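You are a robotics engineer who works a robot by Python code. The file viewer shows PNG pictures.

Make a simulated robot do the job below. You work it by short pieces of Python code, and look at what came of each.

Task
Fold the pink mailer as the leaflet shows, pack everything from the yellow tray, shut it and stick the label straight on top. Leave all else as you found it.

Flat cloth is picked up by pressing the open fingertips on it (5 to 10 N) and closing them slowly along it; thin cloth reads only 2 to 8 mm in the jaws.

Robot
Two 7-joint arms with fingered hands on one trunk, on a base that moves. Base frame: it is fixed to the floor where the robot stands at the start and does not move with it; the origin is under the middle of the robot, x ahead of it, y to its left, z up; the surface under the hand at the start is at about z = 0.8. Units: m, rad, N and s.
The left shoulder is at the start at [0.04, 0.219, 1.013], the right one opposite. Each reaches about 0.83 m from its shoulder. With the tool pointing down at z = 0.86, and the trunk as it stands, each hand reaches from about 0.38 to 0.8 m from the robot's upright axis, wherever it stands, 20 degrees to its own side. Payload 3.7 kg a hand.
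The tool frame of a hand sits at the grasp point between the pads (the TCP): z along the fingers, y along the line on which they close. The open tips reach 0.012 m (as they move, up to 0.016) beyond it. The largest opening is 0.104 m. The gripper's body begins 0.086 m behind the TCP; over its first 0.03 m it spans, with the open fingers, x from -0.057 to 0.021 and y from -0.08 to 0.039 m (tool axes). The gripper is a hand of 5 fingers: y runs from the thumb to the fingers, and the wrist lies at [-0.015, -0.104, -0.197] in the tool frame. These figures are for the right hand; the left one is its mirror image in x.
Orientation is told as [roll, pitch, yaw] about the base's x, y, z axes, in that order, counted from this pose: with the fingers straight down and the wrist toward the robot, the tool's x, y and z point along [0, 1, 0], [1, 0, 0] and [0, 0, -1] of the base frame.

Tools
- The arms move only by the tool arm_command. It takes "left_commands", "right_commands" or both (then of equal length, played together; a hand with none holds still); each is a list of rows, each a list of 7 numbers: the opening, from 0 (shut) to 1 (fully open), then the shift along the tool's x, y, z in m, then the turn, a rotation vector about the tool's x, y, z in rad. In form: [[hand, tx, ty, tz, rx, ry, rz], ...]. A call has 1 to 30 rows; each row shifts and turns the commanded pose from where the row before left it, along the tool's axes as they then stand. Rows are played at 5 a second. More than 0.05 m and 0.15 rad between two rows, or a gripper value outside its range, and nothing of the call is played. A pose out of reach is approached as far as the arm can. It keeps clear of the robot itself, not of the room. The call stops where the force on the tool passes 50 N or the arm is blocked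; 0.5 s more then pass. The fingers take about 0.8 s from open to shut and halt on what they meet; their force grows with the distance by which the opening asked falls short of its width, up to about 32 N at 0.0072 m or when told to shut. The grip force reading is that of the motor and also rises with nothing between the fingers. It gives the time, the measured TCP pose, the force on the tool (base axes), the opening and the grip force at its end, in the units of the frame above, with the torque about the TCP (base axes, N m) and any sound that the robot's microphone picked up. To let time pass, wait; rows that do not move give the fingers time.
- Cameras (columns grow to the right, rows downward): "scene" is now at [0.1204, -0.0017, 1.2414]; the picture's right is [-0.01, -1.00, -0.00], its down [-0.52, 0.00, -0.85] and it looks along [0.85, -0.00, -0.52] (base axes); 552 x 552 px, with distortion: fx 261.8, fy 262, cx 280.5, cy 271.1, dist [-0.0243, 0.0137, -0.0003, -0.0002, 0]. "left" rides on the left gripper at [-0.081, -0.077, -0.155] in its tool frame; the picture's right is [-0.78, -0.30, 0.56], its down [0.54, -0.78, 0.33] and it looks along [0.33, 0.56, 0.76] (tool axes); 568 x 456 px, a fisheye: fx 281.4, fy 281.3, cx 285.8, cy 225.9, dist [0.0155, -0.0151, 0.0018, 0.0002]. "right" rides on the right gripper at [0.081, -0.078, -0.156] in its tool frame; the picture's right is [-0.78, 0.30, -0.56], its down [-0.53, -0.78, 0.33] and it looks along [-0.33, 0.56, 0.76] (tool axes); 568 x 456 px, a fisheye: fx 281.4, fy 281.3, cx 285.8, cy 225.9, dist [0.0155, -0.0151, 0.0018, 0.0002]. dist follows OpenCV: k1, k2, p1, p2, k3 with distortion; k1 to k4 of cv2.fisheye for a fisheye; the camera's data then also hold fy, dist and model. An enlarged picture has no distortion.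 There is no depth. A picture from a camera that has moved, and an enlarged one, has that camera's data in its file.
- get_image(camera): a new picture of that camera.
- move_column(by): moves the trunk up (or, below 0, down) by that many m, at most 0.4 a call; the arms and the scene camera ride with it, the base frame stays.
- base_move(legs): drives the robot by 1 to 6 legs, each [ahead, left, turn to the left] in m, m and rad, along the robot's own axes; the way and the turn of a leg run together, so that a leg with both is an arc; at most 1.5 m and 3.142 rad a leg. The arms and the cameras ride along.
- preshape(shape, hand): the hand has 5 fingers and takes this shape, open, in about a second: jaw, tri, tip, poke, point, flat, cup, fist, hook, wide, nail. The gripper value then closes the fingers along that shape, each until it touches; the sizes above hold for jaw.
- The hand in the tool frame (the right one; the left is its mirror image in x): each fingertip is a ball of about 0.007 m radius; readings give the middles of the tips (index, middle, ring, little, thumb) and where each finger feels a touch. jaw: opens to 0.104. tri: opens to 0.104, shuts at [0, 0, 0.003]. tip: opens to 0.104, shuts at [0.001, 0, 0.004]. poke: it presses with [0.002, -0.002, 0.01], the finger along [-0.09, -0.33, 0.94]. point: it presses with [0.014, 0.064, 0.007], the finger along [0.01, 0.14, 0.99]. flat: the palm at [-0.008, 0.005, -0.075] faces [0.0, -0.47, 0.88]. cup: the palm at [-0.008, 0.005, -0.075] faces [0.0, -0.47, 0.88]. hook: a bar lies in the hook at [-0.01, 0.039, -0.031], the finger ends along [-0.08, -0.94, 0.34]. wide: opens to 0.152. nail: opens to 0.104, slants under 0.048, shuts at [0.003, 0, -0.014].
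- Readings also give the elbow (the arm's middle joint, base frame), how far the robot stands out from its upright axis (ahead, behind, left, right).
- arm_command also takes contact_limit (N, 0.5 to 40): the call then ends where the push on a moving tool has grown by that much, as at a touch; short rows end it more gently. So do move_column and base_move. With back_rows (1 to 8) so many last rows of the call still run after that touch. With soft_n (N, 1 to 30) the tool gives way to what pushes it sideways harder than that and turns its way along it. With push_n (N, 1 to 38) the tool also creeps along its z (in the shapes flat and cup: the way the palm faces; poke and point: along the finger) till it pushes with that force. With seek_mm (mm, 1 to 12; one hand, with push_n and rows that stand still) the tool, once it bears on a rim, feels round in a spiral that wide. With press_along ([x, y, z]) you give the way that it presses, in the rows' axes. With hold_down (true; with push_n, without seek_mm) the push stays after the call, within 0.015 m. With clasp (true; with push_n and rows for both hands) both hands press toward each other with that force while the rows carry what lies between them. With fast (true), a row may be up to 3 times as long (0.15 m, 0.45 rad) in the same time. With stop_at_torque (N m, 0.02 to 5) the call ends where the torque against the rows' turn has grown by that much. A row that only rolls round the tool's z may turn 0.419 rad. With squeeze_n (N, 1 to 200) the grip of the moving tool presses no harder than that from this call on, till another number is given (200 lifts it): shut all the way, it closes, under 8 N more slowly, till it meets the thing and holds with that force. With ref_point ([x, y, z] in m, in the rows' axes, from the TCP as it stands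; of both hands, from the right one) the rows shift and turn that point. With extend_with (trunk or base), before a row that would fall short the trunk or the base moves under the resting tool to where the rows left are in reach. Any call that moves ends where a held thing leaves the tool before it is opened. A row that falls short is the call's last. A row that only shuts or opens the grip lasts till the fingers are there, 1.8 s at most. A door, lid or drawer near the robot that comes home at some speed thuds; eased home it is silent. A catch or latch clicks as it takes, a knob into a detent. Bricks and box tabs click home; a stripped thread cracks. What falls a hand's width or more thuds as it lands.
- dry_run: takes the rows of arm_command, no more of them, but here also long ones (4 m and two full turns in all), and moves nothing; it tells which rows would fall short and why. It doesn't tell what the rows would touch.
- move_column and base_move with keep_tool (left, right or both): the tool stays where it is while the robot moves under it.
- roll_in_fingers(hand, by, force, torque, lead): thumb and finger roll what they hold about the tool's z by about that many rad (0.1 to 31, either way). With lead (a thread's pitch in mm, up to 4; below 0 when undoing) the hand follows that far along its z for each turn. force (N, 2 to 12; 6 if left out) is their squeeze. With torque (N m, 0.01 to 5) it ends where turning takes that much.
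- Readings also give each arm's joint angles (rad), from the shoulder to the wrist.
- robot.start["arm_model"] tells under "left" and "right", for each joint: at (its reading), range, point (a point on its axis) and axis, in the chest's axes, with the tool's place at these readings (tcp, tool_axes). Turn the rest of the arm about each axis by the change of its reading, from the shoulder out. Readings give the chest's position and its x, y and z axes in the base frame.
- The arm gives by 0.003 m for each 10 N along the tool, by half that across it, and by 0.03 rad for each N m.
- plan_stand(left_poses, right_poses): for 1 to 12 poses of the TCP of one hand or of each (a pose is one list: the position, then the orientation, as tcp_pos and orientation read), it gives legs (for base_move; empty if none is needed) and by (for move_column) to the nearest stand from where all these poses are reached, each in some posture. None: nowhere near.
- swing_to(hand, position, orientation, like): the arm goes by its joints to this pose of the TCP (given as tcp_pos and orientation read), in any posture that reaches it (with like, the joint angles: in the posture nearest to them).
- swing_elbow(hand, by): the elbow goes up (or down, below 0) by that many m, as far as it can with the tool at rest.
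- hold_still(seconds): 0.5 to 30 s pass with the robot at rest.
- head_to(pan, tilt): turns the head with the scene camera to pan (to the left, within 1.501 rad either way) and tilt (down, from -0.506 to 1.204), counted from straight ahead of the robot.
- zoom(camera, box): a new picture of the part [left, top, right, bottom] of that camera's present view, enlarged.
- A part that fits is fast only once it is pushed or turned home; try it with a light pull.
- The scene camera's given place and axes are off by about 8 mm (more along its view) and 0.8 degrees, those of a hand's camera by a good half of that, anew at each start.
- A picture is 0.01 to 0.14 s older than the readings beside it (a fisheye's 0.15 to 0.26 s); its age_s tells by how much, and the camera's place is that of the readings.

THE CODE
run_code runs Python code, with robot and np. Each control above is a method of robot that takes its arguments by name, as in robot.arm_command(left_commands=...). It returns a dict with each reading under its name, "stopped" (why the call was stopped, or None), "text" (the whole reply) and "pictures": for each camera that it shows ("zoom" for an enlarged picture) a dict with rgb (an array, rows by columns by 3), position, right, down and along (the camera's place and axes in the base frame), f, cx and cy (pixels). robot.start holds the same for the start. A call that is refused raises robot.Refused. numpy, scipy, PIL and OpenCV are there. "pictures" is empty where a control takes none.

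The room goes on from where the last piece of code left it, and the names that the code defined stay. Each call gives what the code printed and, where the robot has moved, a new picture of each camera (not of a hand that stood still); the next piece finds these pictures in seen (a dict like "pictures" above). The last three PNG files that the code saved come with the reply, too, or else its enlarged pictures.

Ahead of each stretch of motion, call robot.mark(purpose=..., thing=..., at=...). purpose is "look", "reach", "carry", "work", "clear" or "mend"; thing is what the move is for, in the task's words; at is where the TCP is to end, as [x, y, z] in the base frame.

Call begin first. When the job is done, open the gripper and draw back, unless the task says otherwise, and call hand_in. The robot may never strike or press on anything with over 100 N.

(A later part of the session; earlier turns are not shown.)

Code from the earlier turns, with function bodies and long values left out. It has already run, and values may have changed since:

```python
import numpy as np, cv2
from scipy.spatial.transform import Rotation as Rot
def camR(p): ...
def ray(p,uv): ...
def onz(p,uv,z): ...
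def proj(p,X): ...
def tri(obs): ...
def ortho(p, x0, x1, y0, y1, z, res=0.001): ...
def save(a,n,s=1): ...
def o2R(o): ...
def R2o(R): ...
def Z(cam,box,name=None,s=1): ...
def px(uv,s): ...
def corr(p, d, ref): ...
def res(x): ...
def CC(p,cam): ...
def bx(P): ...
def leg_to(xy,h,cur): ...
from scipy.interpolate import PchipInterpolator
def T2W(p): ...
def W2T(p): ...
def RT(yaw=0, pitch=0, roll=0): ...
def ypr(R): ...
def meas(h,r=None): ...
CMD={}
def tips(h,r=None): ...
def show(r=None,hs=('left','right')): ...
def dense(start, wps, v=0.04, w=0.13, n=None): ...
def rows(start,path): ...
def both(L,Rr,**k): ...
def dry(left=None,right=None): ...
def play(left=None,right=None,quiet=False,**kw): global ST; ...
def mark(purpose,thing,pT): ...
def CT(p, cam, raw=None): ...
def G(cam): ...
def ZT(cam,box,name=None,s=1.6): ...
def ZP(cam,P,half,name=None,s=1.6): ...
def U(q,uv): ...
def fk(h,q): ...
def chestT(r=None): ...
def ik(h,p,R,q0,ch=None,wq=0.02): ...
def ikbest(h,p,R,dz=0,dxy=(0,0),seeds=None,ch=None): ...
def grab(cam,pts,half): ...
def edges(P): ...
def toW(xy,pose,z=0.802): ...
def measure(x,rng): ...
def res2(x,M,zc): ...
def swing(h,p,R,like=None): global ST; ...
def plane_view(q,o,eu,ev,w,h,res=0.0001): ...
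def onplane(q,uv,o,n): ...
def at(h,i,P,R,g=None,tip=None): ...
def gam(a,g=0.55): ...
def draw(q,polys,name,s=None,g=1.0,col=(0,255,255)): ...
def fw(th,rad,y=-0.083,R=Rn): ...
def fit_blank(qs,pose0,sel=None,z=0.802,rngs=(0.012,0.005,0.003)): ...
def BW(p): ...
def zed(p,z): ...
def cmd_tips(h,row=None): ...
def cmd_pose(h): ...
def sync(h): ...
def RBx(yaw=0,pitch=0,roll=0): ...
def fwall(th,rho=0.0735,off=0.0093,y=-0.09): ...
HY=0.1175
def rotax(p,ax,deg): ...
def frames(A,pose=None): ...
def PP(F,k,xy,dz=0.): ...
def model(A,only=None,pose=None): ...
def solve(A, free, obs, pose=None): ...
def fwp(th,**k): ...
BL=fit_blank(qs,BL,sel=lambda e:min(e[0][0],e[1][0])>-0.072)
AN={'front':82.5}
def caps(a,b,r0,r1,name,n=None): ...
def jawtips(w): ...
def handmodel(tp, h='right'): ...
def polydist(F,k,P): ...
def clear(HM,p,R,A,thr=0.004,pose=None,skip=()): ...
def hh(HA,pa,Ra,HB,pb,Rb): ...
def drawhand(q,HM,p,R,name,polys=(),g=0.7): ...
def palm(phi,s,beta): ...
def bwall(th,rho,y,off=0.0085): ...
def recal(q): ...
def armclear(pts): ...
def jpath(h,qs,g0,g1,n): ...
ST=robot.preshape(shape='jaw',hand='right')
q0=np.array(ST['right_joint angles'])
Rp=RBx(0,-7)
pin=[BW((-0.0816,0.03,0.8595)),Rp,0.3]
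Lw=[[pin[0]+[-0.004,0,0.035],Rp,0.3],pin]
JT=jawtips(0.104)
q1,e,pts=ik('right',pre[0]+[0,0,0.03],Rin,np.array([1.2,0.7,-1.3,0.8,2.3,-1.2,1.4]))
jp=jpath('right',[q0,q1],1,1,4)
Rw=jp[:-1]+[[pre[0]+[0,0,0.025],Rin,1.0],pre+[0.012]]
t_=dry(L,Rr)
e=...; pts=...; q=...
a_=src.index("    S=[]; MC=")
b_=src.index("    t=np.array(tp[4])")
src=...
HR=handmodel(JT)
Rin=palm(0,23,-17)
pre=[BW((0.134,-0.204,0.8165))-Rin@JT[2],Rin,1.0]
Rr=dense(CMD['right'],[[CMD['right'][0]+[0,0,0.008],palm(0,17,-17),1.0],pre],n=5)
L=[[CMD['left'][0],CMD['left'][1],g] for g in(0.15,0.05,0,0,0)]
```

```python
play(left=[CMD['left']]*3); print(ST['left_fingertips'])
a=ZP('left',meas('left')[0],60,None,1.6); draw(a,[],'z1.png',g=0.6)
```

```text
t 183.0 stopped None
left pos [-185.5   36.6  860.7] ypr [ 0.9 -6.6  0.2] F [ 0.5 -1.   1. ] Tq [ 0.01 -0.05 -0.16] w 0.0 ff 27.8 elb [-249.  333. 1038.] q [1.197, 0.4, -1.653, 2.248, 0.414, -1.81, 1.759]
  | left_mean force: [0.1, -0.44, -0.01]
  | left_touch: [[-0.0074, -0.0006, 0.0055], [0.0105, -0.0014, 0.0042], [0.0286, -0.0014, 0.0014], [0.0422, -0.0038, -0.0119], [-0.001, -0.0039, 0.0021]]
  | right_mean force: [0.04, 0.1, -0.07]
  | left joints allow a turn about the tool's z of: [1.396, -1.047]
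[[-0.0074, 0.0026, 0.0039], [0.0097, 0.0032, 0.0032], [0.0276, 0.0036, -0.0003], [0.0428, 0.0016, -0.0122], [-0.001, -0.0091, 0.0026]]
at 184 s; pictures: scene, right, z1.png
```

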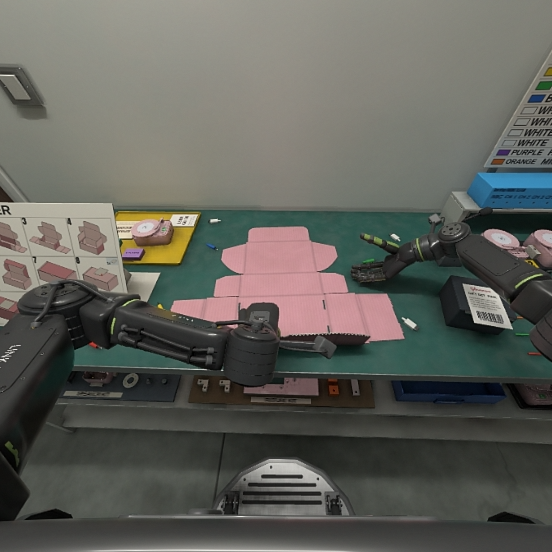

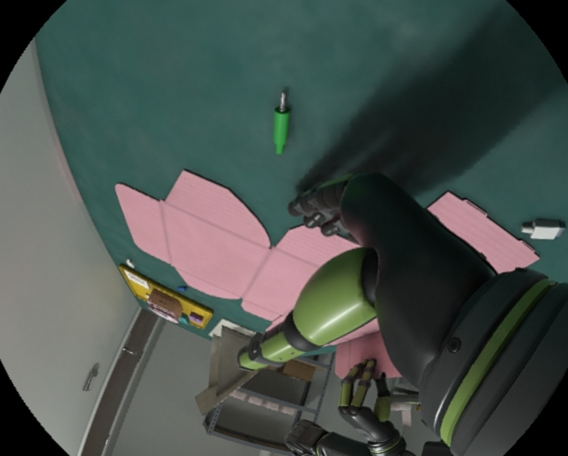

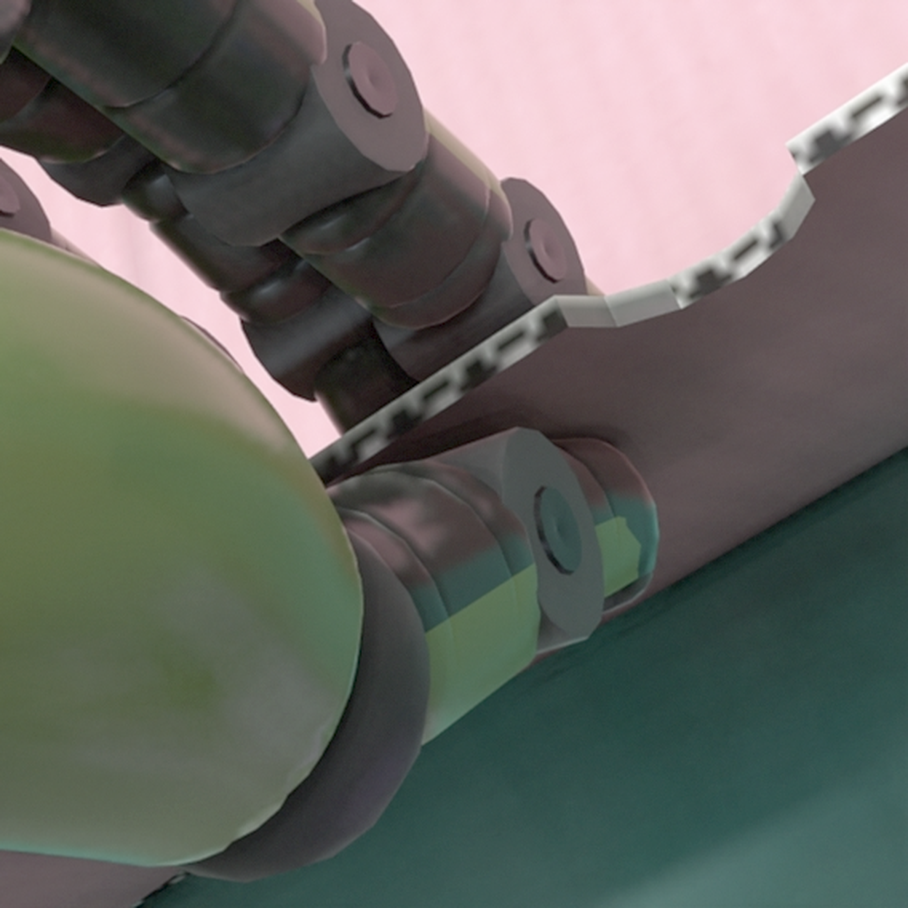

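```python
qs=[ZP('scene',P,46) for P in((-0.1,-0.2,0.802),(0.0,0.15,0.802),(0.1,0.0,0.802))]
BL=fit_blank(qs,BL,sel=lambda e:min(e[0][0],e[1][0])>-0.072)
def about(pose,P,ax,deg):
    Q=Rot.from_rotvec(np.radians(deg)*np.asarray(ax,float)).as_matrix(); return [np.asarray(P)+Q@(pose[0]-P),Q@pose[1],pose[2]]
axB=np.array([np.cos(BL[2]),np.sin(BL[2]),0]); PL=BW((0,HY,0.80)); L0=list(CMD['left'])
pa=[about(L0,PL,axB,-a) for a in(0.7,2.2,4.2,6.2,7.5,8,8)]
print(dry(left=pa))
mark('work','pink mailer',pa[-1][0])
play(left=pa)
def rolled(deg): return {'front':82.5,'roll':-deg,'dz':HY*np.sin(np.radians(deg)),'owL':deg,'wL':deg,'ebL':deg,'owR':-5}
d=ZP('scene',BW((0.08,-0.08,0.82)),90,None,1.7); draw(d,model(rolled(8)),'z1.png')
c=G('right'); draw(c,model(rolled(8)),'z2.png',s=1.7,g=0.8)
```

```text
blank [-102.3    8.2] yaw 2.25 n 98 med mm 0.08
every row is in reach
left fingertips at the last pose, as now bent (base frame): [[0.48, -0.013, 0.869], [0.486, 0.004, 0.867], [0.49, 0.02, 0.868], [0.492, 0.038, 0.877], [0.471, -0.004, 0.867]]
t 189.2 stopped None
left pos [-184.6   44.8  871.6] ypr [ 2.2 -7.  -8. ] F [-0.5 -0.8 -1.1] Tq [ 0.14 -0.01 -0.09] w 0.0 ff 28.4 elb [-266.  372. 1045.] q [1.183, 0.527, -1.623, 2.335, 0.375, -1.689, 1.81]
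  | left_touch: [[-0.0057, -0.0012, 0.005], [0.0103, -0.002, 0.0033], [0.0266, -0.0028, -0.0003], [0.0419, -0.0041, -0.0127], [-0.0015, -0.005, 0.0015]]
  | left joints allow a turn about the tool's z of: [1.396, -1.047]
at 191 s; pictures: scene, left, z1.png, z2.png
```

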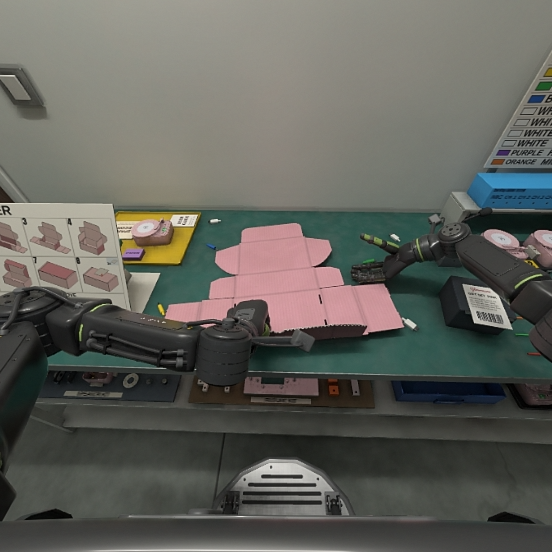

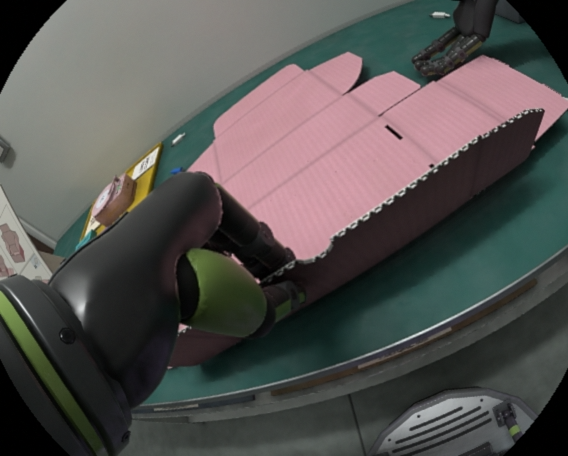

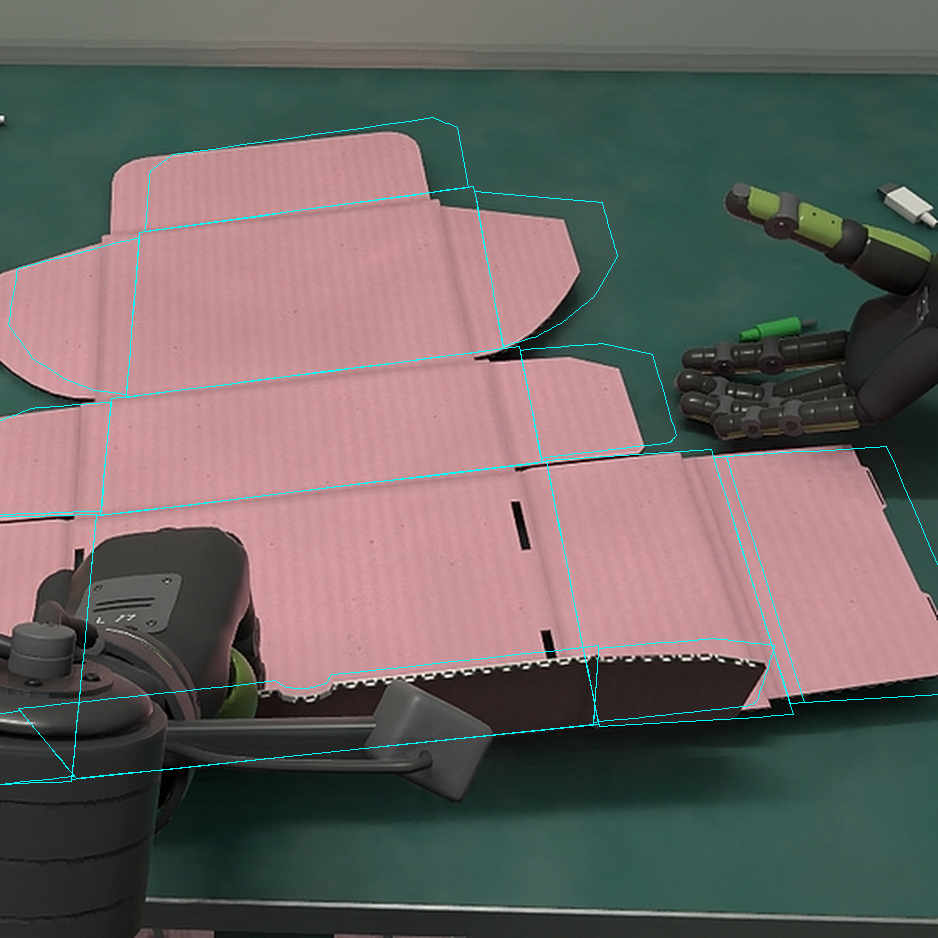

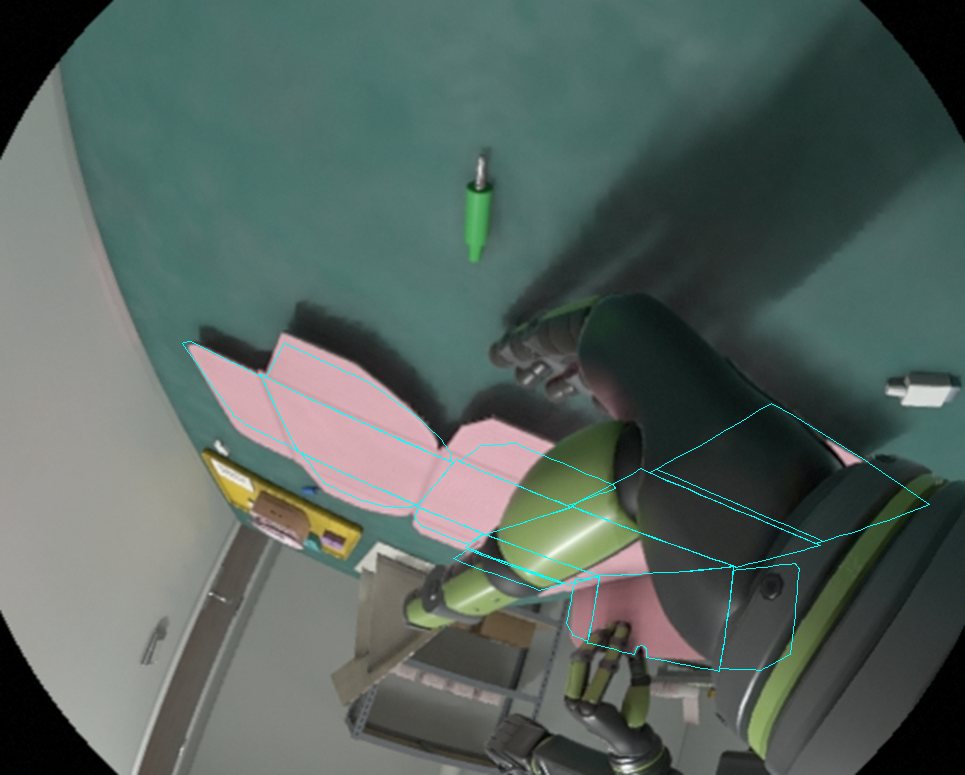

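```python
c['s']=1.7
obs=[(d,(618,368),'ebR',(138.8,-184.4)),(d,(574,357),'ebR',(151.7,-159.5)),(d,(643,447),'ebR',(81,-184.4)),(d,(580,270),'wR',(219,-180.5)),(d,(564,219),'wR',(268.4,-180.5)),
(d,(439,200),'lid',(299.5,-106.6)),(d,(103,236),'lid',(299.5,106.6)),(d,(511,502),'base',(53.7,-109.2)),(d,(531,548),'base',(23.6,-113.7)),(d,(681,452),'owR',(75.4,-201.7)),(d,(850,446),'iwR',(69.9,-288.6)),(d,(76,516),'base',(75,115.3)),
(c,(283,333),'wR',(268.4,-180.5)),(c,(357,362),'wR',(219,-180.5)),(c,(494,419),'ebR',(138.8,-184.4)),(c,(461,427),'ebR',(151.7,-159.5))]
A1,P1=solve(rolled(8),['x','y','yaw','roll','dz','owR','wR'],obs)
F=frames(A1,P1)
for k,v in(('ebR',(138.8,-184.4)),('ebR',(81,-184.4)),('back',(157,-115)),('base',(74,117)),('base',(-74,117)),('iwR',(69.9,-288.6)),('owR',(75,-201))): print(k,v,(PP(F,k,v)*1000).round(0))
e2=ZP('scene',(-0.08,0.31,0.803),46,'z3.png',1.6)
```

```text
{'x': -99.7, 'y': 16.7, 'yaw': 4.8, 'roll': -4.2, 'dz': 9.7, 'owR': -1.9, 'wR': 0.3} res mm [1.7 3.4 1.7 1.  2.4 1.9 0.9 0.5 0.1 0.9 1.6 0.8 2.5 3.4 2.7 4.1]
ebR (138.8, -184.4) [  54. -155.  824.]
ebR (81, -184.4) [  -4. -160.  824.]
back (157, -115) [ 66. -84. 819.]
base (74, 117) [-36. 139. 802.]
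base (-74, 117) [-183.  127.  802.]
iwR (69.9, -288.6) [  -6. -265.  826.]
owR (75, -201) [  -8. -177.  823.]
at 194 s; pictures: z3.png
```

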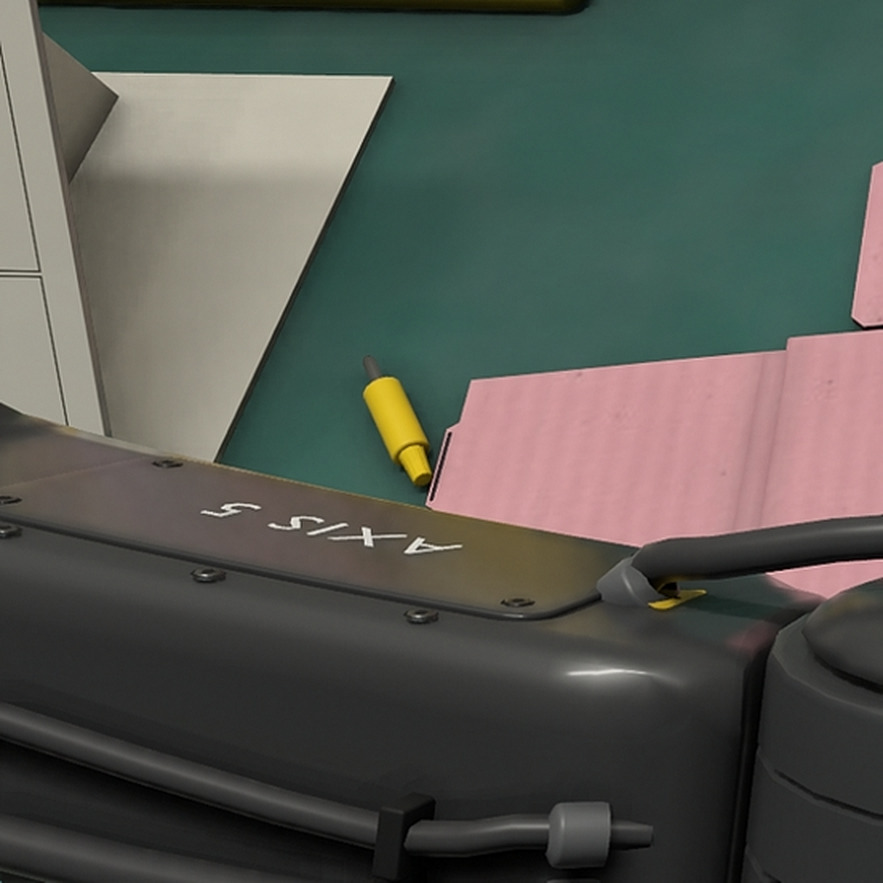

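```python
L1=about(CMD['left'],PL,axB,-3.5); L1=about(L1,L1[0],(0,0,1),-4.5); L1[0]=L1[0]+[0,-0.011,-0.001]
pa=dense(CMD['left'],[L1],n=5); print(dry(left=pa))
mark('work','pink mailer',pa[-1][0])
play(left=pa+[pa[-1]])
A2=dict(A1,roll=-6.5,dz=0.0135); P2=P1+[0,-0.013,np.radians(-4)]
d=ZP('scene',BW((0.08,-0.08,0.82)),90,None,1.7); draw(d,model(A2,pose=P2),'z1.png')
c=G('right'); c['s']=1.7; draw(c,model(A2,pose=P2),'z2.png',s=1.7,g=0.8)
```

```text
every row is in reach
left fingertips at the last pose, as now bent (base frame): [[0.478, -0.018, 0.873], [0.484, -0.003, 0.87], [0.49, 0.014, 0.87], [0.493, 0.031, 0.878], [0.468, -0.009, 0.871]]
t 196.9 stopped None
left pos [-184.7   37.5  875.6] ypr [ -2.   -6.8 -11.6] F [ 0.7 -0.8 -0.2] Tq [ 0.13 -0.04  0.09] w 0.0 ff 28.1 elb [-275.  388. 1046.] q [1.178, 0.586, -1.609, 2.347, 0.368, -1.548, 1.768]
  | left_touch: [[-0.0071, 0.0, 0.0049], [0.0108, -0.0023, 0.0041], [0.0266, -0.0044, 0.0003], -, [0.0003, -0.0041, 0.0019]]
  | left joints allow a turn about the tool's z of: [1.396, -1.222]
at 198 s; pictures: scene, left, z1.png, z2.png
```

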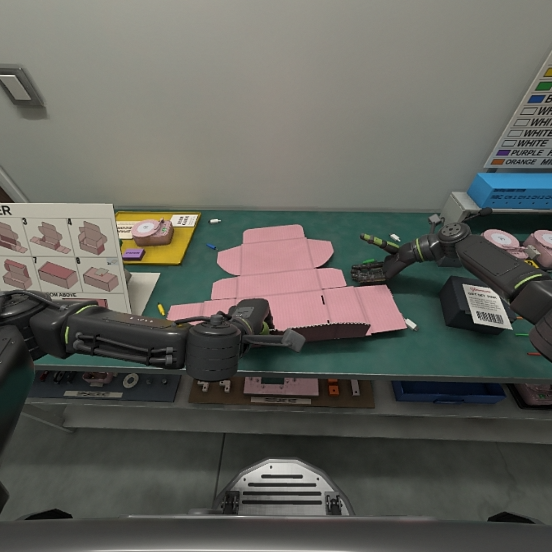

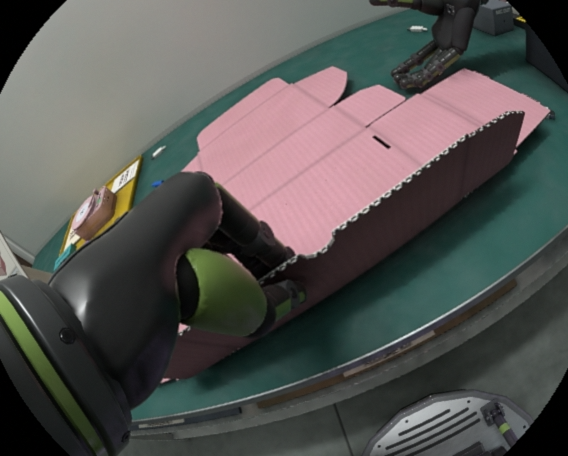

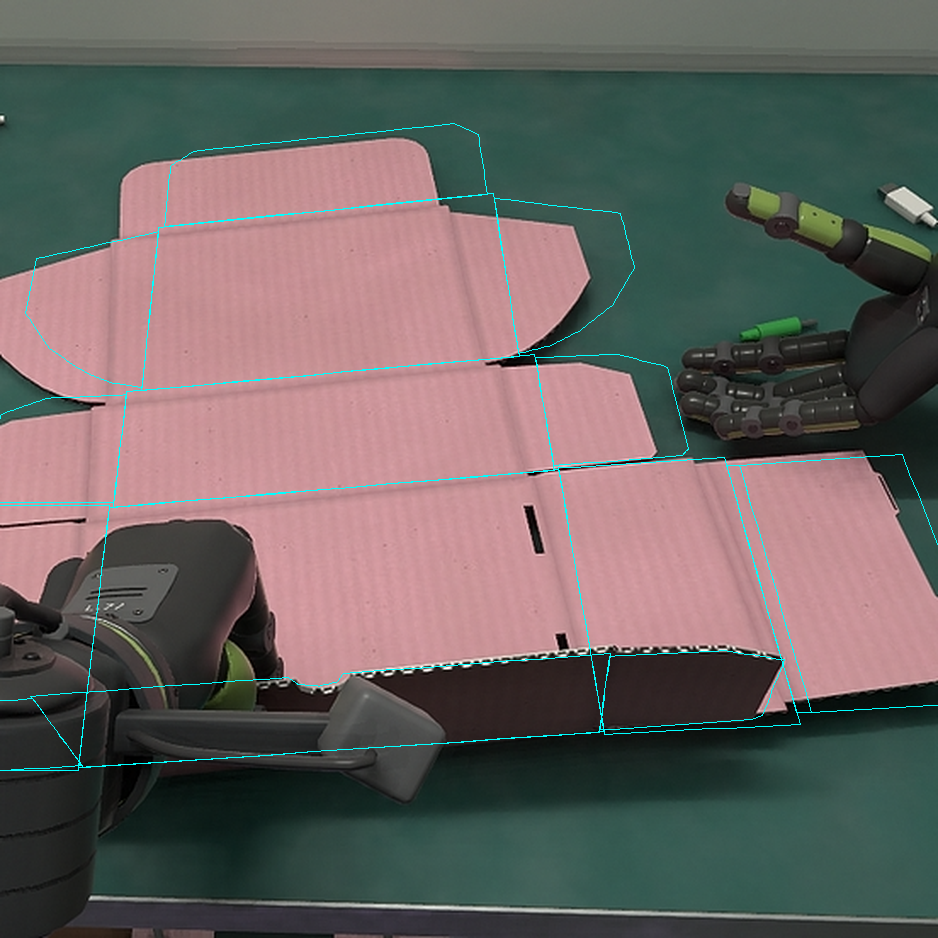

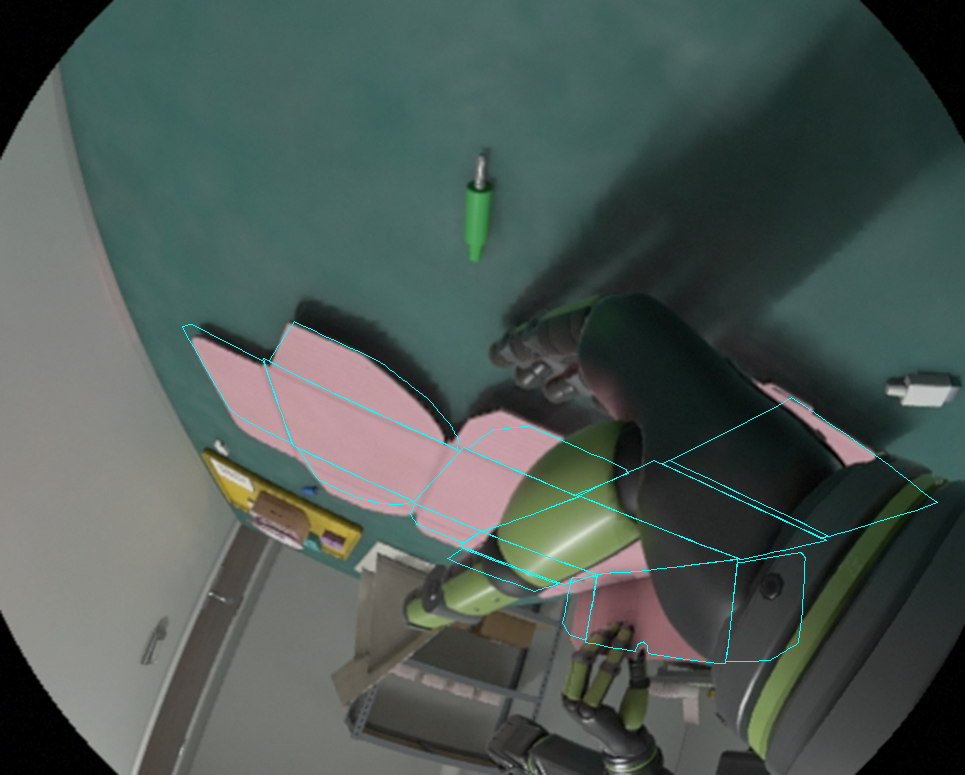

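```python
obs=[(d,(630,373),'ebR',(138.8,-184.4)),(d,(584,363),'ebR',(151.7,-159.5)),(d,(657,452),'ebR',(81,-184.4)),(d,(590,277),'wR',(219,-180.5)),(d,(574,226),'wR',(268.4,-180.5)),
(d,(448,206),'lid',(299.5,-106.6)),(d,(112,240),'lid',(299.5,106.6)),(d,(524,506),'base',(53.7,-109.2)),(d,(544,552),'base',(23.6,-113.7)),(d,(693,458),'owR',(75.4,-201.7)),(d,(864,451),'iwR',(69.9,-288.6)),(d,(86,520),'base',(75,115.3)),
(c,(289,323),'wR',(268.4,-180.5)),(c,(362,352),'wR',(219,-180.5)),(c,(501,410),'ebR',(138.8,-184.4)),(c,(468,418),'ebR',(151.7,-159.5)),(d,(781,657),'efR',(-138.8,-184.4)),(d,(288,682),'front',(-156.7,11))]
A1,P1=solve(A1,['x','y','yaw','roll','dz','owR','front','pitch','back'],obs,pose=P1)
F=frames(A1,P1)
for k,v in(('ebR',(138.8,-184.4)),('ebR',(81,-184.4)),('back',(157,-115)),('wR',(190,-163)),('base',(74,117)),('base',(-74,117)),('iwR',(69.9,-288.6)),('owR',(75,-201))): print(k,v,(PP(F,k,v)*1000).round(0))
print((tips('right')*1000).round(0))
```

```text
{'x': -101.1, 'y': 11.0, 'yaw': 4.6, 'roll': -3.7, 'dz': 11.2, 'owR': -1.4, 'front': 78.8, 'pitch': 2.0, 'back': 1.4} res mm [1.1 3.  1.4 1.2 2.4 1.4 1.6 0.7 0.8 1.2 2.6 0.8 2.7 4.4 3.  3.9 2.6 2.9]
ebR (138.8, -184.4) [  52. -161.  821.]
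ebR (81, -184.4) [  -5. -166.  822.]
back (157, -115) [ 65. -91. 816.]
wR (190, -163) [ 102. -136.  819.]
base (74, 117) [-37. 133. 802.]
base (-74, 117) [-184.  121.  807.]
iwR (69.9, -288.6) [  -8. -271.  824.]
owR (75, -201) [ -10. -183.  821.]
[[  68. -202.  818.]
 [  51. -196.  818.]
 [  35. -194.  816.]
 [  15. -208.  820.]
 [  62. -201.  936.]]
at 198 s; pictures: none, as the robot has not moved
```

```python
BL=P1.copy()
Rin=palm(0,32,-19)
for y in(-0.205,-0.19,-0.16,-0.145,-0.135,-0.125):
    p=BW((0.128,y,0.8102))-Rin@JT[2]; q,e,pts=ik('right',p,Rin,np.array(ST['right_joint angles']))
    print(y,clear(HR,p,Rin,A1,0.006),q.round(2),round(e,4),armclear(pts))
print(((p+JT@Rin.T)*1000).round(0))
```

```text
-0.205 ['table:middle2 2'] [ 1.24  0.62 -1.41  0.8   2.17 -1.13  1.73] 0.0 []
-0.19 ['ebR:ring3 4(128,-190,-11)', 'table:middle2 2'] [ 1.24  0.62 -1.42  0.84  2.16 -1.1   1.77] 0.0 []
-0.16 ['ebR:little3 -4(108,-173,-4)', 'table:middle2 2'] [ 1.25  0.6  -1.44  0.91  2.14 -1.04  1.85] 0.0 []
-0.145 ['ebR:little2 -9(97,-183,-0)', 'table:middle2 2'] [ 1.25  0.59 -1.45  0.94  2.12 -1.01  1.88] 0.0 []
-0.135 ['ebR:little2 -8(97,-173,1)', 'wR:index3 4(161,-142,-8)', 'table:middle2 2'] [ 1.25  0.58 -1.46  0.96  2.12 -0.99  1.91] 0.0 []
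-0.125 ['back:ring3 3(128,-125,-7)', 'ebR:little2 -8(100,-158,-0)', 'wR:index3 0(161,-132,-7)', 'table:middle2 2'] [ 1.25  0.57 -1.46  0.98  2.11 -0.98  1.93] 0.0 []
[[  70. -108.  811.]
 [  54. -103.  811.]
 [  37. -103.  810.]
 [  17. -117.  816.]
 [  69.  -89.  928.]]
at 198 s; pictures: none, as the robot has not moved
```

```python
Rin=palm(7,32,-19)
def rp(x_,y_,z_,R): return [BW((x_,y_,z_))-R@JT[2],R,1.0]
for y,z in((-0.2,0.8102),(-0.165,0.8102),(-0.145,0.813)):
    w=rp(0.128,y,z,Rin); print(y,clear(HR,w[0],Rin,A1,0.006))
print(((w[0]+JT@Rin.T)*1000).round(0))
pa=dense(CMD['right'],[rp(0.128,-0.204,0.8108,Rin),rp(0.128,-0.168,0.8102,Rin),rp(0.128,-0.145,0.814,Rin)],v=0.009,w=0.07)
print(dry(right=pa))
mark('reach','pink mailer back wall',pa[-1][0])
play(right=pa); print((tips('right')*1000).round(0))
d=ZP('scene',BW((0.08,-0.08,0.82)),90,None,1.7); draw(d,model(A1),'z1.png')
```

```text
-0.2 ['table:ring3 3']
-0.165 ['ebR:little3 -1(107,-177,-7)', 'table:ring3 3']
-0.145 ['ebR:little2 -8(96,-183,-1)', 'table:ring3 6']
[[  71. -128.  817.]
 [  55. -123.  815.]
 [  38. -123.  813.]
 [  18. -137.  817.]
 [  56. -110.  934.]]
every row is in reach
right fingertips at the last pose, as now bent (base frame): [[0.666, -0.25, 0.819], [0.653, -0.24, 0.817], [0.637, -0.234, 0.814], [0.614, -0.241, 0.819], [0.658, -0.227, 0.935]]
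t 202.8 stopped None
right pos [  58.9 -120.4  877.1] ypr [-61.7  80.   43.2] F [-0.1 -0.8  0.1] Tq [ 0.02 -0.03  0.06] w 0.0959 ff 0.1 elb [-285. -394. 1070.] q [1.229, 0.688, -1.454, 1.126, 2.091, -0.859, 1.876]
  | left_touch: [[-0.0062, 0.001, 0.0053], [0.009, -0.0017, 0.0037], [0.0261, -0.0045, 0.0002], -, [0.0005, -0.0031, 0.0022]]
  | right_touch: [-, -, -, [-0.0458, 0.034, -0.0437], -]
  | right joints allow a turn about the tool's z of: [0.698, -1.047]
[[  70. -129.  820.]
 [  54. -123.  818.]
 [  37. -122.  814.]
 [  18. -136.  819.]
 [  55. -109.  935.]]
at 203 s; pictures: scene, right, z1.png
```

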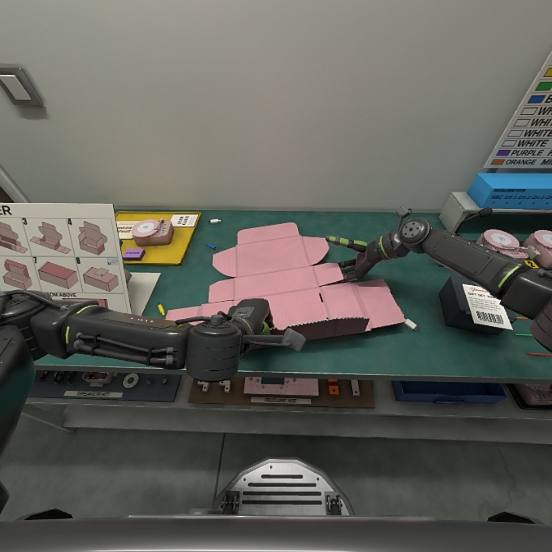

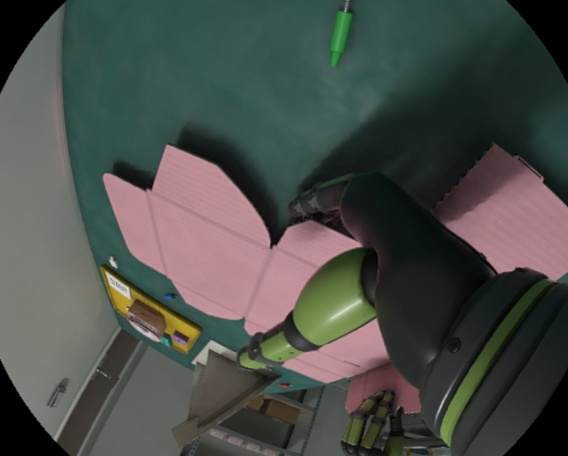

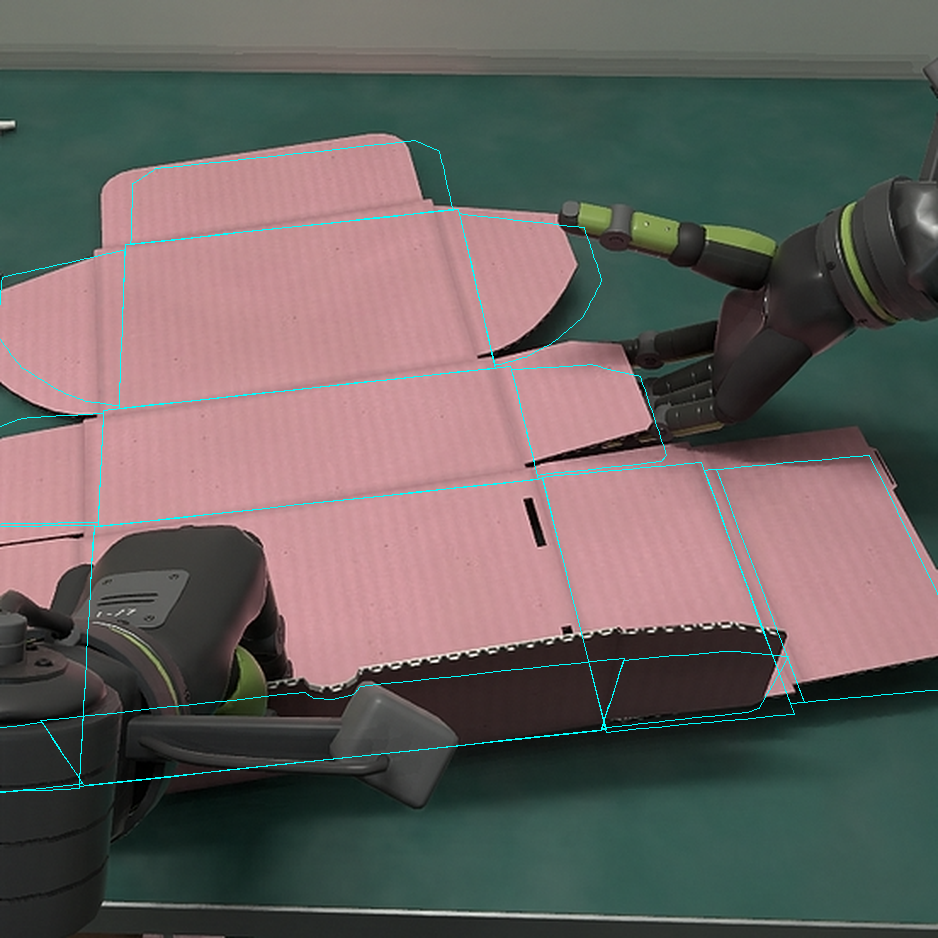

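```python
L1=[np.array([-0.1850,0.034,0.8607]),RT(1,-7,0),0.0]
pa=dense(CMD['left'],[L1],n=5); L2=[L1[0],L1[1],0.3]
mark('carry','pink mailer',L1[0])
play(left=pa+[[L1[0],L1[1],0.12],L2,L2])
qs=[ZP('scene',P,46) for P in((-0.1,-0.2,0.802),(-0.05,0.2,0.802),(0.1,0.0,0.802))]
d=ZP('scene',BW((0.04,-0.05,0.82)),105,None,1.7); draw(d,model(AN),'z1.png')
c=G('left'); c['s']=1.7; draw(c,model(AN),'z2.png')
```

```text
t 206.5 stopped None
left pos [-184.8   34.9  860.7] ypr [ 1.  -6.7  0.2] F [ 0.3 -1.1  0.2] Tq [0.03 0.02 0.02] w 0.0448 ff 0.0 elb [-251.  336. 1040.] q [1.19, 0.398, -1.648, 2.248, 0.408, -1.815, 1.758]
  | left_mean force: [0.16, 0.07, 0.08]
  | right_mean force: [-0.22, -0.47, -0.11]
  | right_touch: [-, -, -, [-0.0462, 0.0395, -0.0343], -]
  | left joints allow a turn about the tool's z of: [1.396, -1.047]
at 209 s; pictures: scene, left, z1.png, z2.png
```

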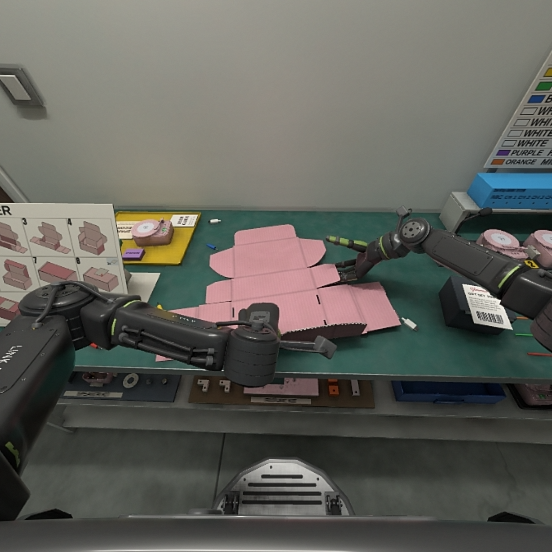

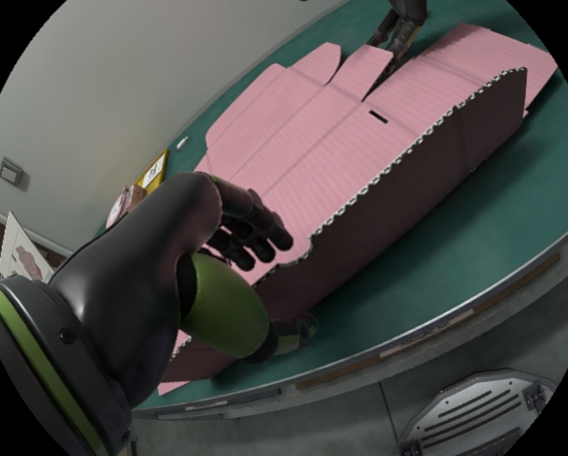

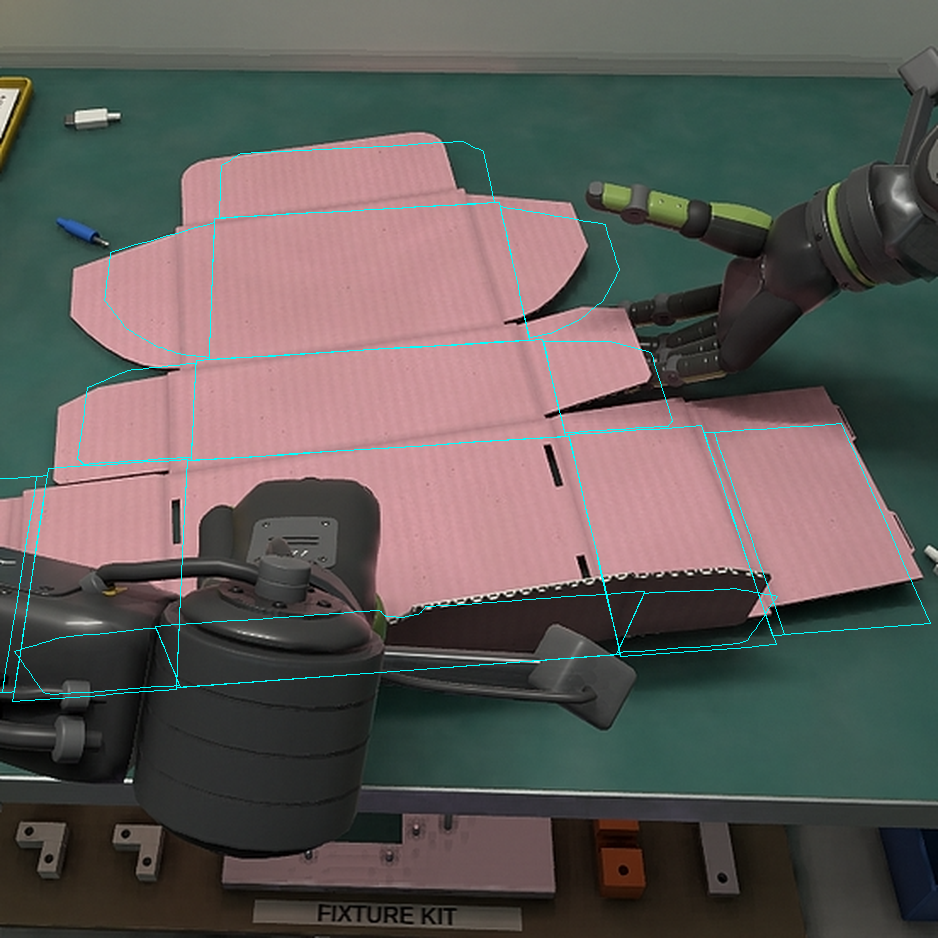

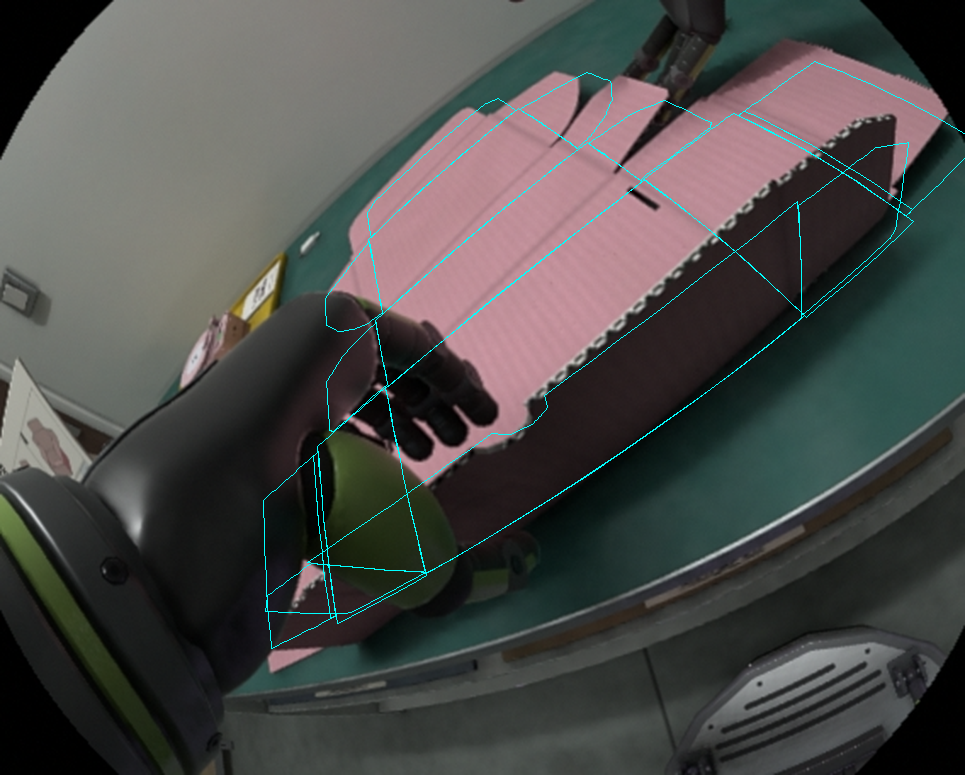

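```python
obs=[(d,(627,308),'ebR',(138.8,-184.4)),(d,(581,306),'ebR',(151.7,-159.5)),(d,(651,379),'ebR',(81,-184.4)),(d,(588,246),'wR',(219,-180.5)),(d,(571,203),'wR',(268.4,-180.5)),
(d,(465,189),'lid',(299.5,-106.6)),(d,(176,228),'lid',(299.5,106.6)),(d,(543,445),'base',(53.7,-109.2)),(d,(564,485),'base',(23.6,-113.7)),(d,(684,398),'owR',(75.4,-201.7)),(d,(823,387),'iwR',(69.9,-288.6)),(d,(922,577),'iwR',(-69.9,-288.6)),
(d,(172,501),'base',(53.7,113.7)),(d,(23,491),'owL',(75.4,201.7)),(d,(57,407),'ebL',(138.8,184.4)),(d,(70,316),'wL',(219,180.5)),(d,(73,269),'wL',(268.4,180.5)),(d,(770,577),'efR',(-138.8,-184.4)),
(c,(533,399),'front',(-156.7,-11)),(c,(627,190),'base',(53.7,-109.2)),(c,(660,206),'base',(23.6,-113.7)),(c,(669,91),'ebR',(81,-184.4)),(c,(894,118),'efR',(-138.8,-184.4)),(c,(556,71),'wR',(268.4,-180.5))]
A1,P1=solve({'front':82.5,'roll':-2,'dz':0.004,'ebR':20},['x','y','yaw','roll','dz','owR','owL','front','back','ebR','wL','ebL'],obs)
BL=P1.copy(); F=frames(A1)
print((PP(F,'iwL',(40,292))*1000).round(0),(PP(F,'iwL',(70,289))*1000).round(0))
HLo=handmodel(JT,'left'); JL=JT*[-1,1,1]
for xx in(-0.036,-0.028):
  for yaw in(0,-8):
    Rh=RBx(yaw,0); ph=BW((xx,0.035,0.8105))-Rh@JL[1]
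    print(xx,yaw,clear(HLo,ph,Rh,{'front':82.5,'back':140},0.006), ikbest('left',ph,Rh)[0].round(2))
Fi=np.linalg.inv(frames({})['base']); print(((tips('right')@Fi[:3,:3].T+Fi[:3,3])*1000).round(0))
```

```text
{'x': -105.1, 'y': 18.0, 'yaw': 8.4, 'roll': -2.3, 'dz': 9.0, 'owR': -0.3, 'owL': 0.7, 'front': 78.2, 'back': -0.1, 'ebR': 15.3, 'wL': -0.2, 'ebL': 0.4} res mm [1.1 1.7 2.2 1.1 0.4 1.4 1.9 1.1 0.3 0.7 1.1 1.9 0.9 0.7 1.2 0.7 0.9 2.7
 4.4 1.9 1.1 0.8 2.6 2.6]
[-108.  313.  801.] [-78. 314. 801.]
-0.036 0 ['base:middle3 1(-36,35,9)', 'lid:palm 4(255,16,19)', 'tuck:wrist -8(371,39,26)', 'table:middle3 3'] [ 0.21  0.03 -0.85  2.13 -0.38 -1.86  0.83]
-0.036 -8 ['base:middle3 1(-36,35,9)', 'front:palm 6(-175,22,8)', 'lid:palm 1(252,71,16)', 'tuck:wrist -9(369,58,25)', 'table:middle3 3'] [ 0.78  0.4  -1.37  2.19  0.22 -1.82  1.44]
-0.028 0 ['base:middle3 1(-28,35,9)', 'lid:palm -1(249,16,14)', 'tuck:wrist -13(365,39,21)', 'table:middle3 3'] [ 0.26  0.06 -0.86  2.12 -0.33 -1.87  0.87]
-0.028 -8 ['base:middle3 1(-28,35,9)', 'lid:palm -4(246,71,11)', 'tuck:wrist -14(363,58,20)', 'table:middle3 3'] [ 0.84  0.41 -1.4   2.17  0.26 -1.79  1.47]
[[ 151. -171.   19.]
 [ 136. -163.   17.]
 [ 120. -160.   13.]
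 [  99. -171.   17.]
 [ 140. -150.  133.]]
at 209 s; pictures: none, as the robot has not moved
```

```python
Rh=RBx(-8,0); ph=BW((-0.036,0.035,0.8135))-Rh@JL[1]; g68=0.104/0.152
pa=dense(CMD['left'],[[ph+[0.004,0,0.028],RBx(-8,-2),g68],[ph,Rh,g68,0.01]],v=0.015)
print(dry(left=pa))
mark('reach','pink mailer',ph)
play(left=pa,quiet=True)
play(left=[[ph+[0,0,-0.003],Rh,g68]]+[[ph+[0,0,-0.006],Rh,g68]]*3,push_n=14,hold_down=True); show(hs=['right']); print((tips('left')*1000).round(0))
qs=[ZP('scene',P,46) for P in((-0.1,-0.2,0.802),(-0.05,0.2,0.802))]
BL=fit_blank(qs,BL,sel=lambda e:min(e[0][0],e[1][0])>-0.072 and max(e[0][0],e[1][0])<0.077)
d=ZP('scene',BW((0.04,-0.05,0.82)),105,None,1.7); draw(d,model({'front':82.5,'back':3,'ebR':25}),'z1.png')
e2=ZP('scene',(-0.08,0.31,0.803),46,'z3.png',1.6)
```

```text
every row is in reach
left fingertips at the last pose, as now bent (base frame): [[0.484, -0.021, 0.814], [0.49, -0.005, 0.814], [0.495, 0.01, 0.818], [0.502, 0.024, 0.83], [0.428, 0.003, 0.815]]
t 214.1 stopped None
left pos [-205.5   35.8  812.1] ypr [ 0.7 -1.5  0.3] F [-3.3  0.2 14. ] Tq [ 0.14 -0.79  0.1 ] w 0.0968 ff 0.2 elb [-261.  339. 1016.] q [1.112, 0.41, -1.695, 2.194, 0.391, -1.733, 1.766]
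  | left_mean force: [-2.58, 1.49, 13.45]
  | left_still pressing with: 14
  | left_touch: [-, [0.0088, 0.0617, 0.0106], -, -, -]
  | right_mean force: [-0.07, -0.43, -0.76]
  | right_touch: [-, -, -, [-0.0458, 0.0451, -0.0291], -]
  | left joints allow a turn about the tool's z of: [1.396, -1.222]
t 214.1 stopped None
right pos [  57.1 -121.2  877.6] ypr [-61.5  80.2  43.5] F [-0.1  0.3 -0.6] Tq [-0.03 -0.05  0.07] w 0.0959 ff 0.1 elb [-280. -393. 1066.] q [1.23, 0.686, -1.454, 1.122, 2.091, -0.862, 1.878]
  | left_mean force: [-2.58, 1.49, 13.45]
  | left_still pressing with: 14
  | left_touch: [-, [0.0088, 0.0617, 0.0106], -, -, -]
  | right_mean force: [-0.07, -0.43, -0.76]
  | right_touch: [-, -, -, [-0.0458, 0.0451, -0.0291], -]
  | left joints allow a turn about the tool's z of: [1.396, -1.222]
[[-148.   31.  811.]
 [-148.   47.  811.]
 [-147.   63.  814.]
 [-150.   79.  832.]
 [-265.   35.  808.]]
blank [-105.    19.2] yaw 8.36 n 34 med mm 0.12
at 218 s; pictures: scene, left, z1.png, z3.png
```

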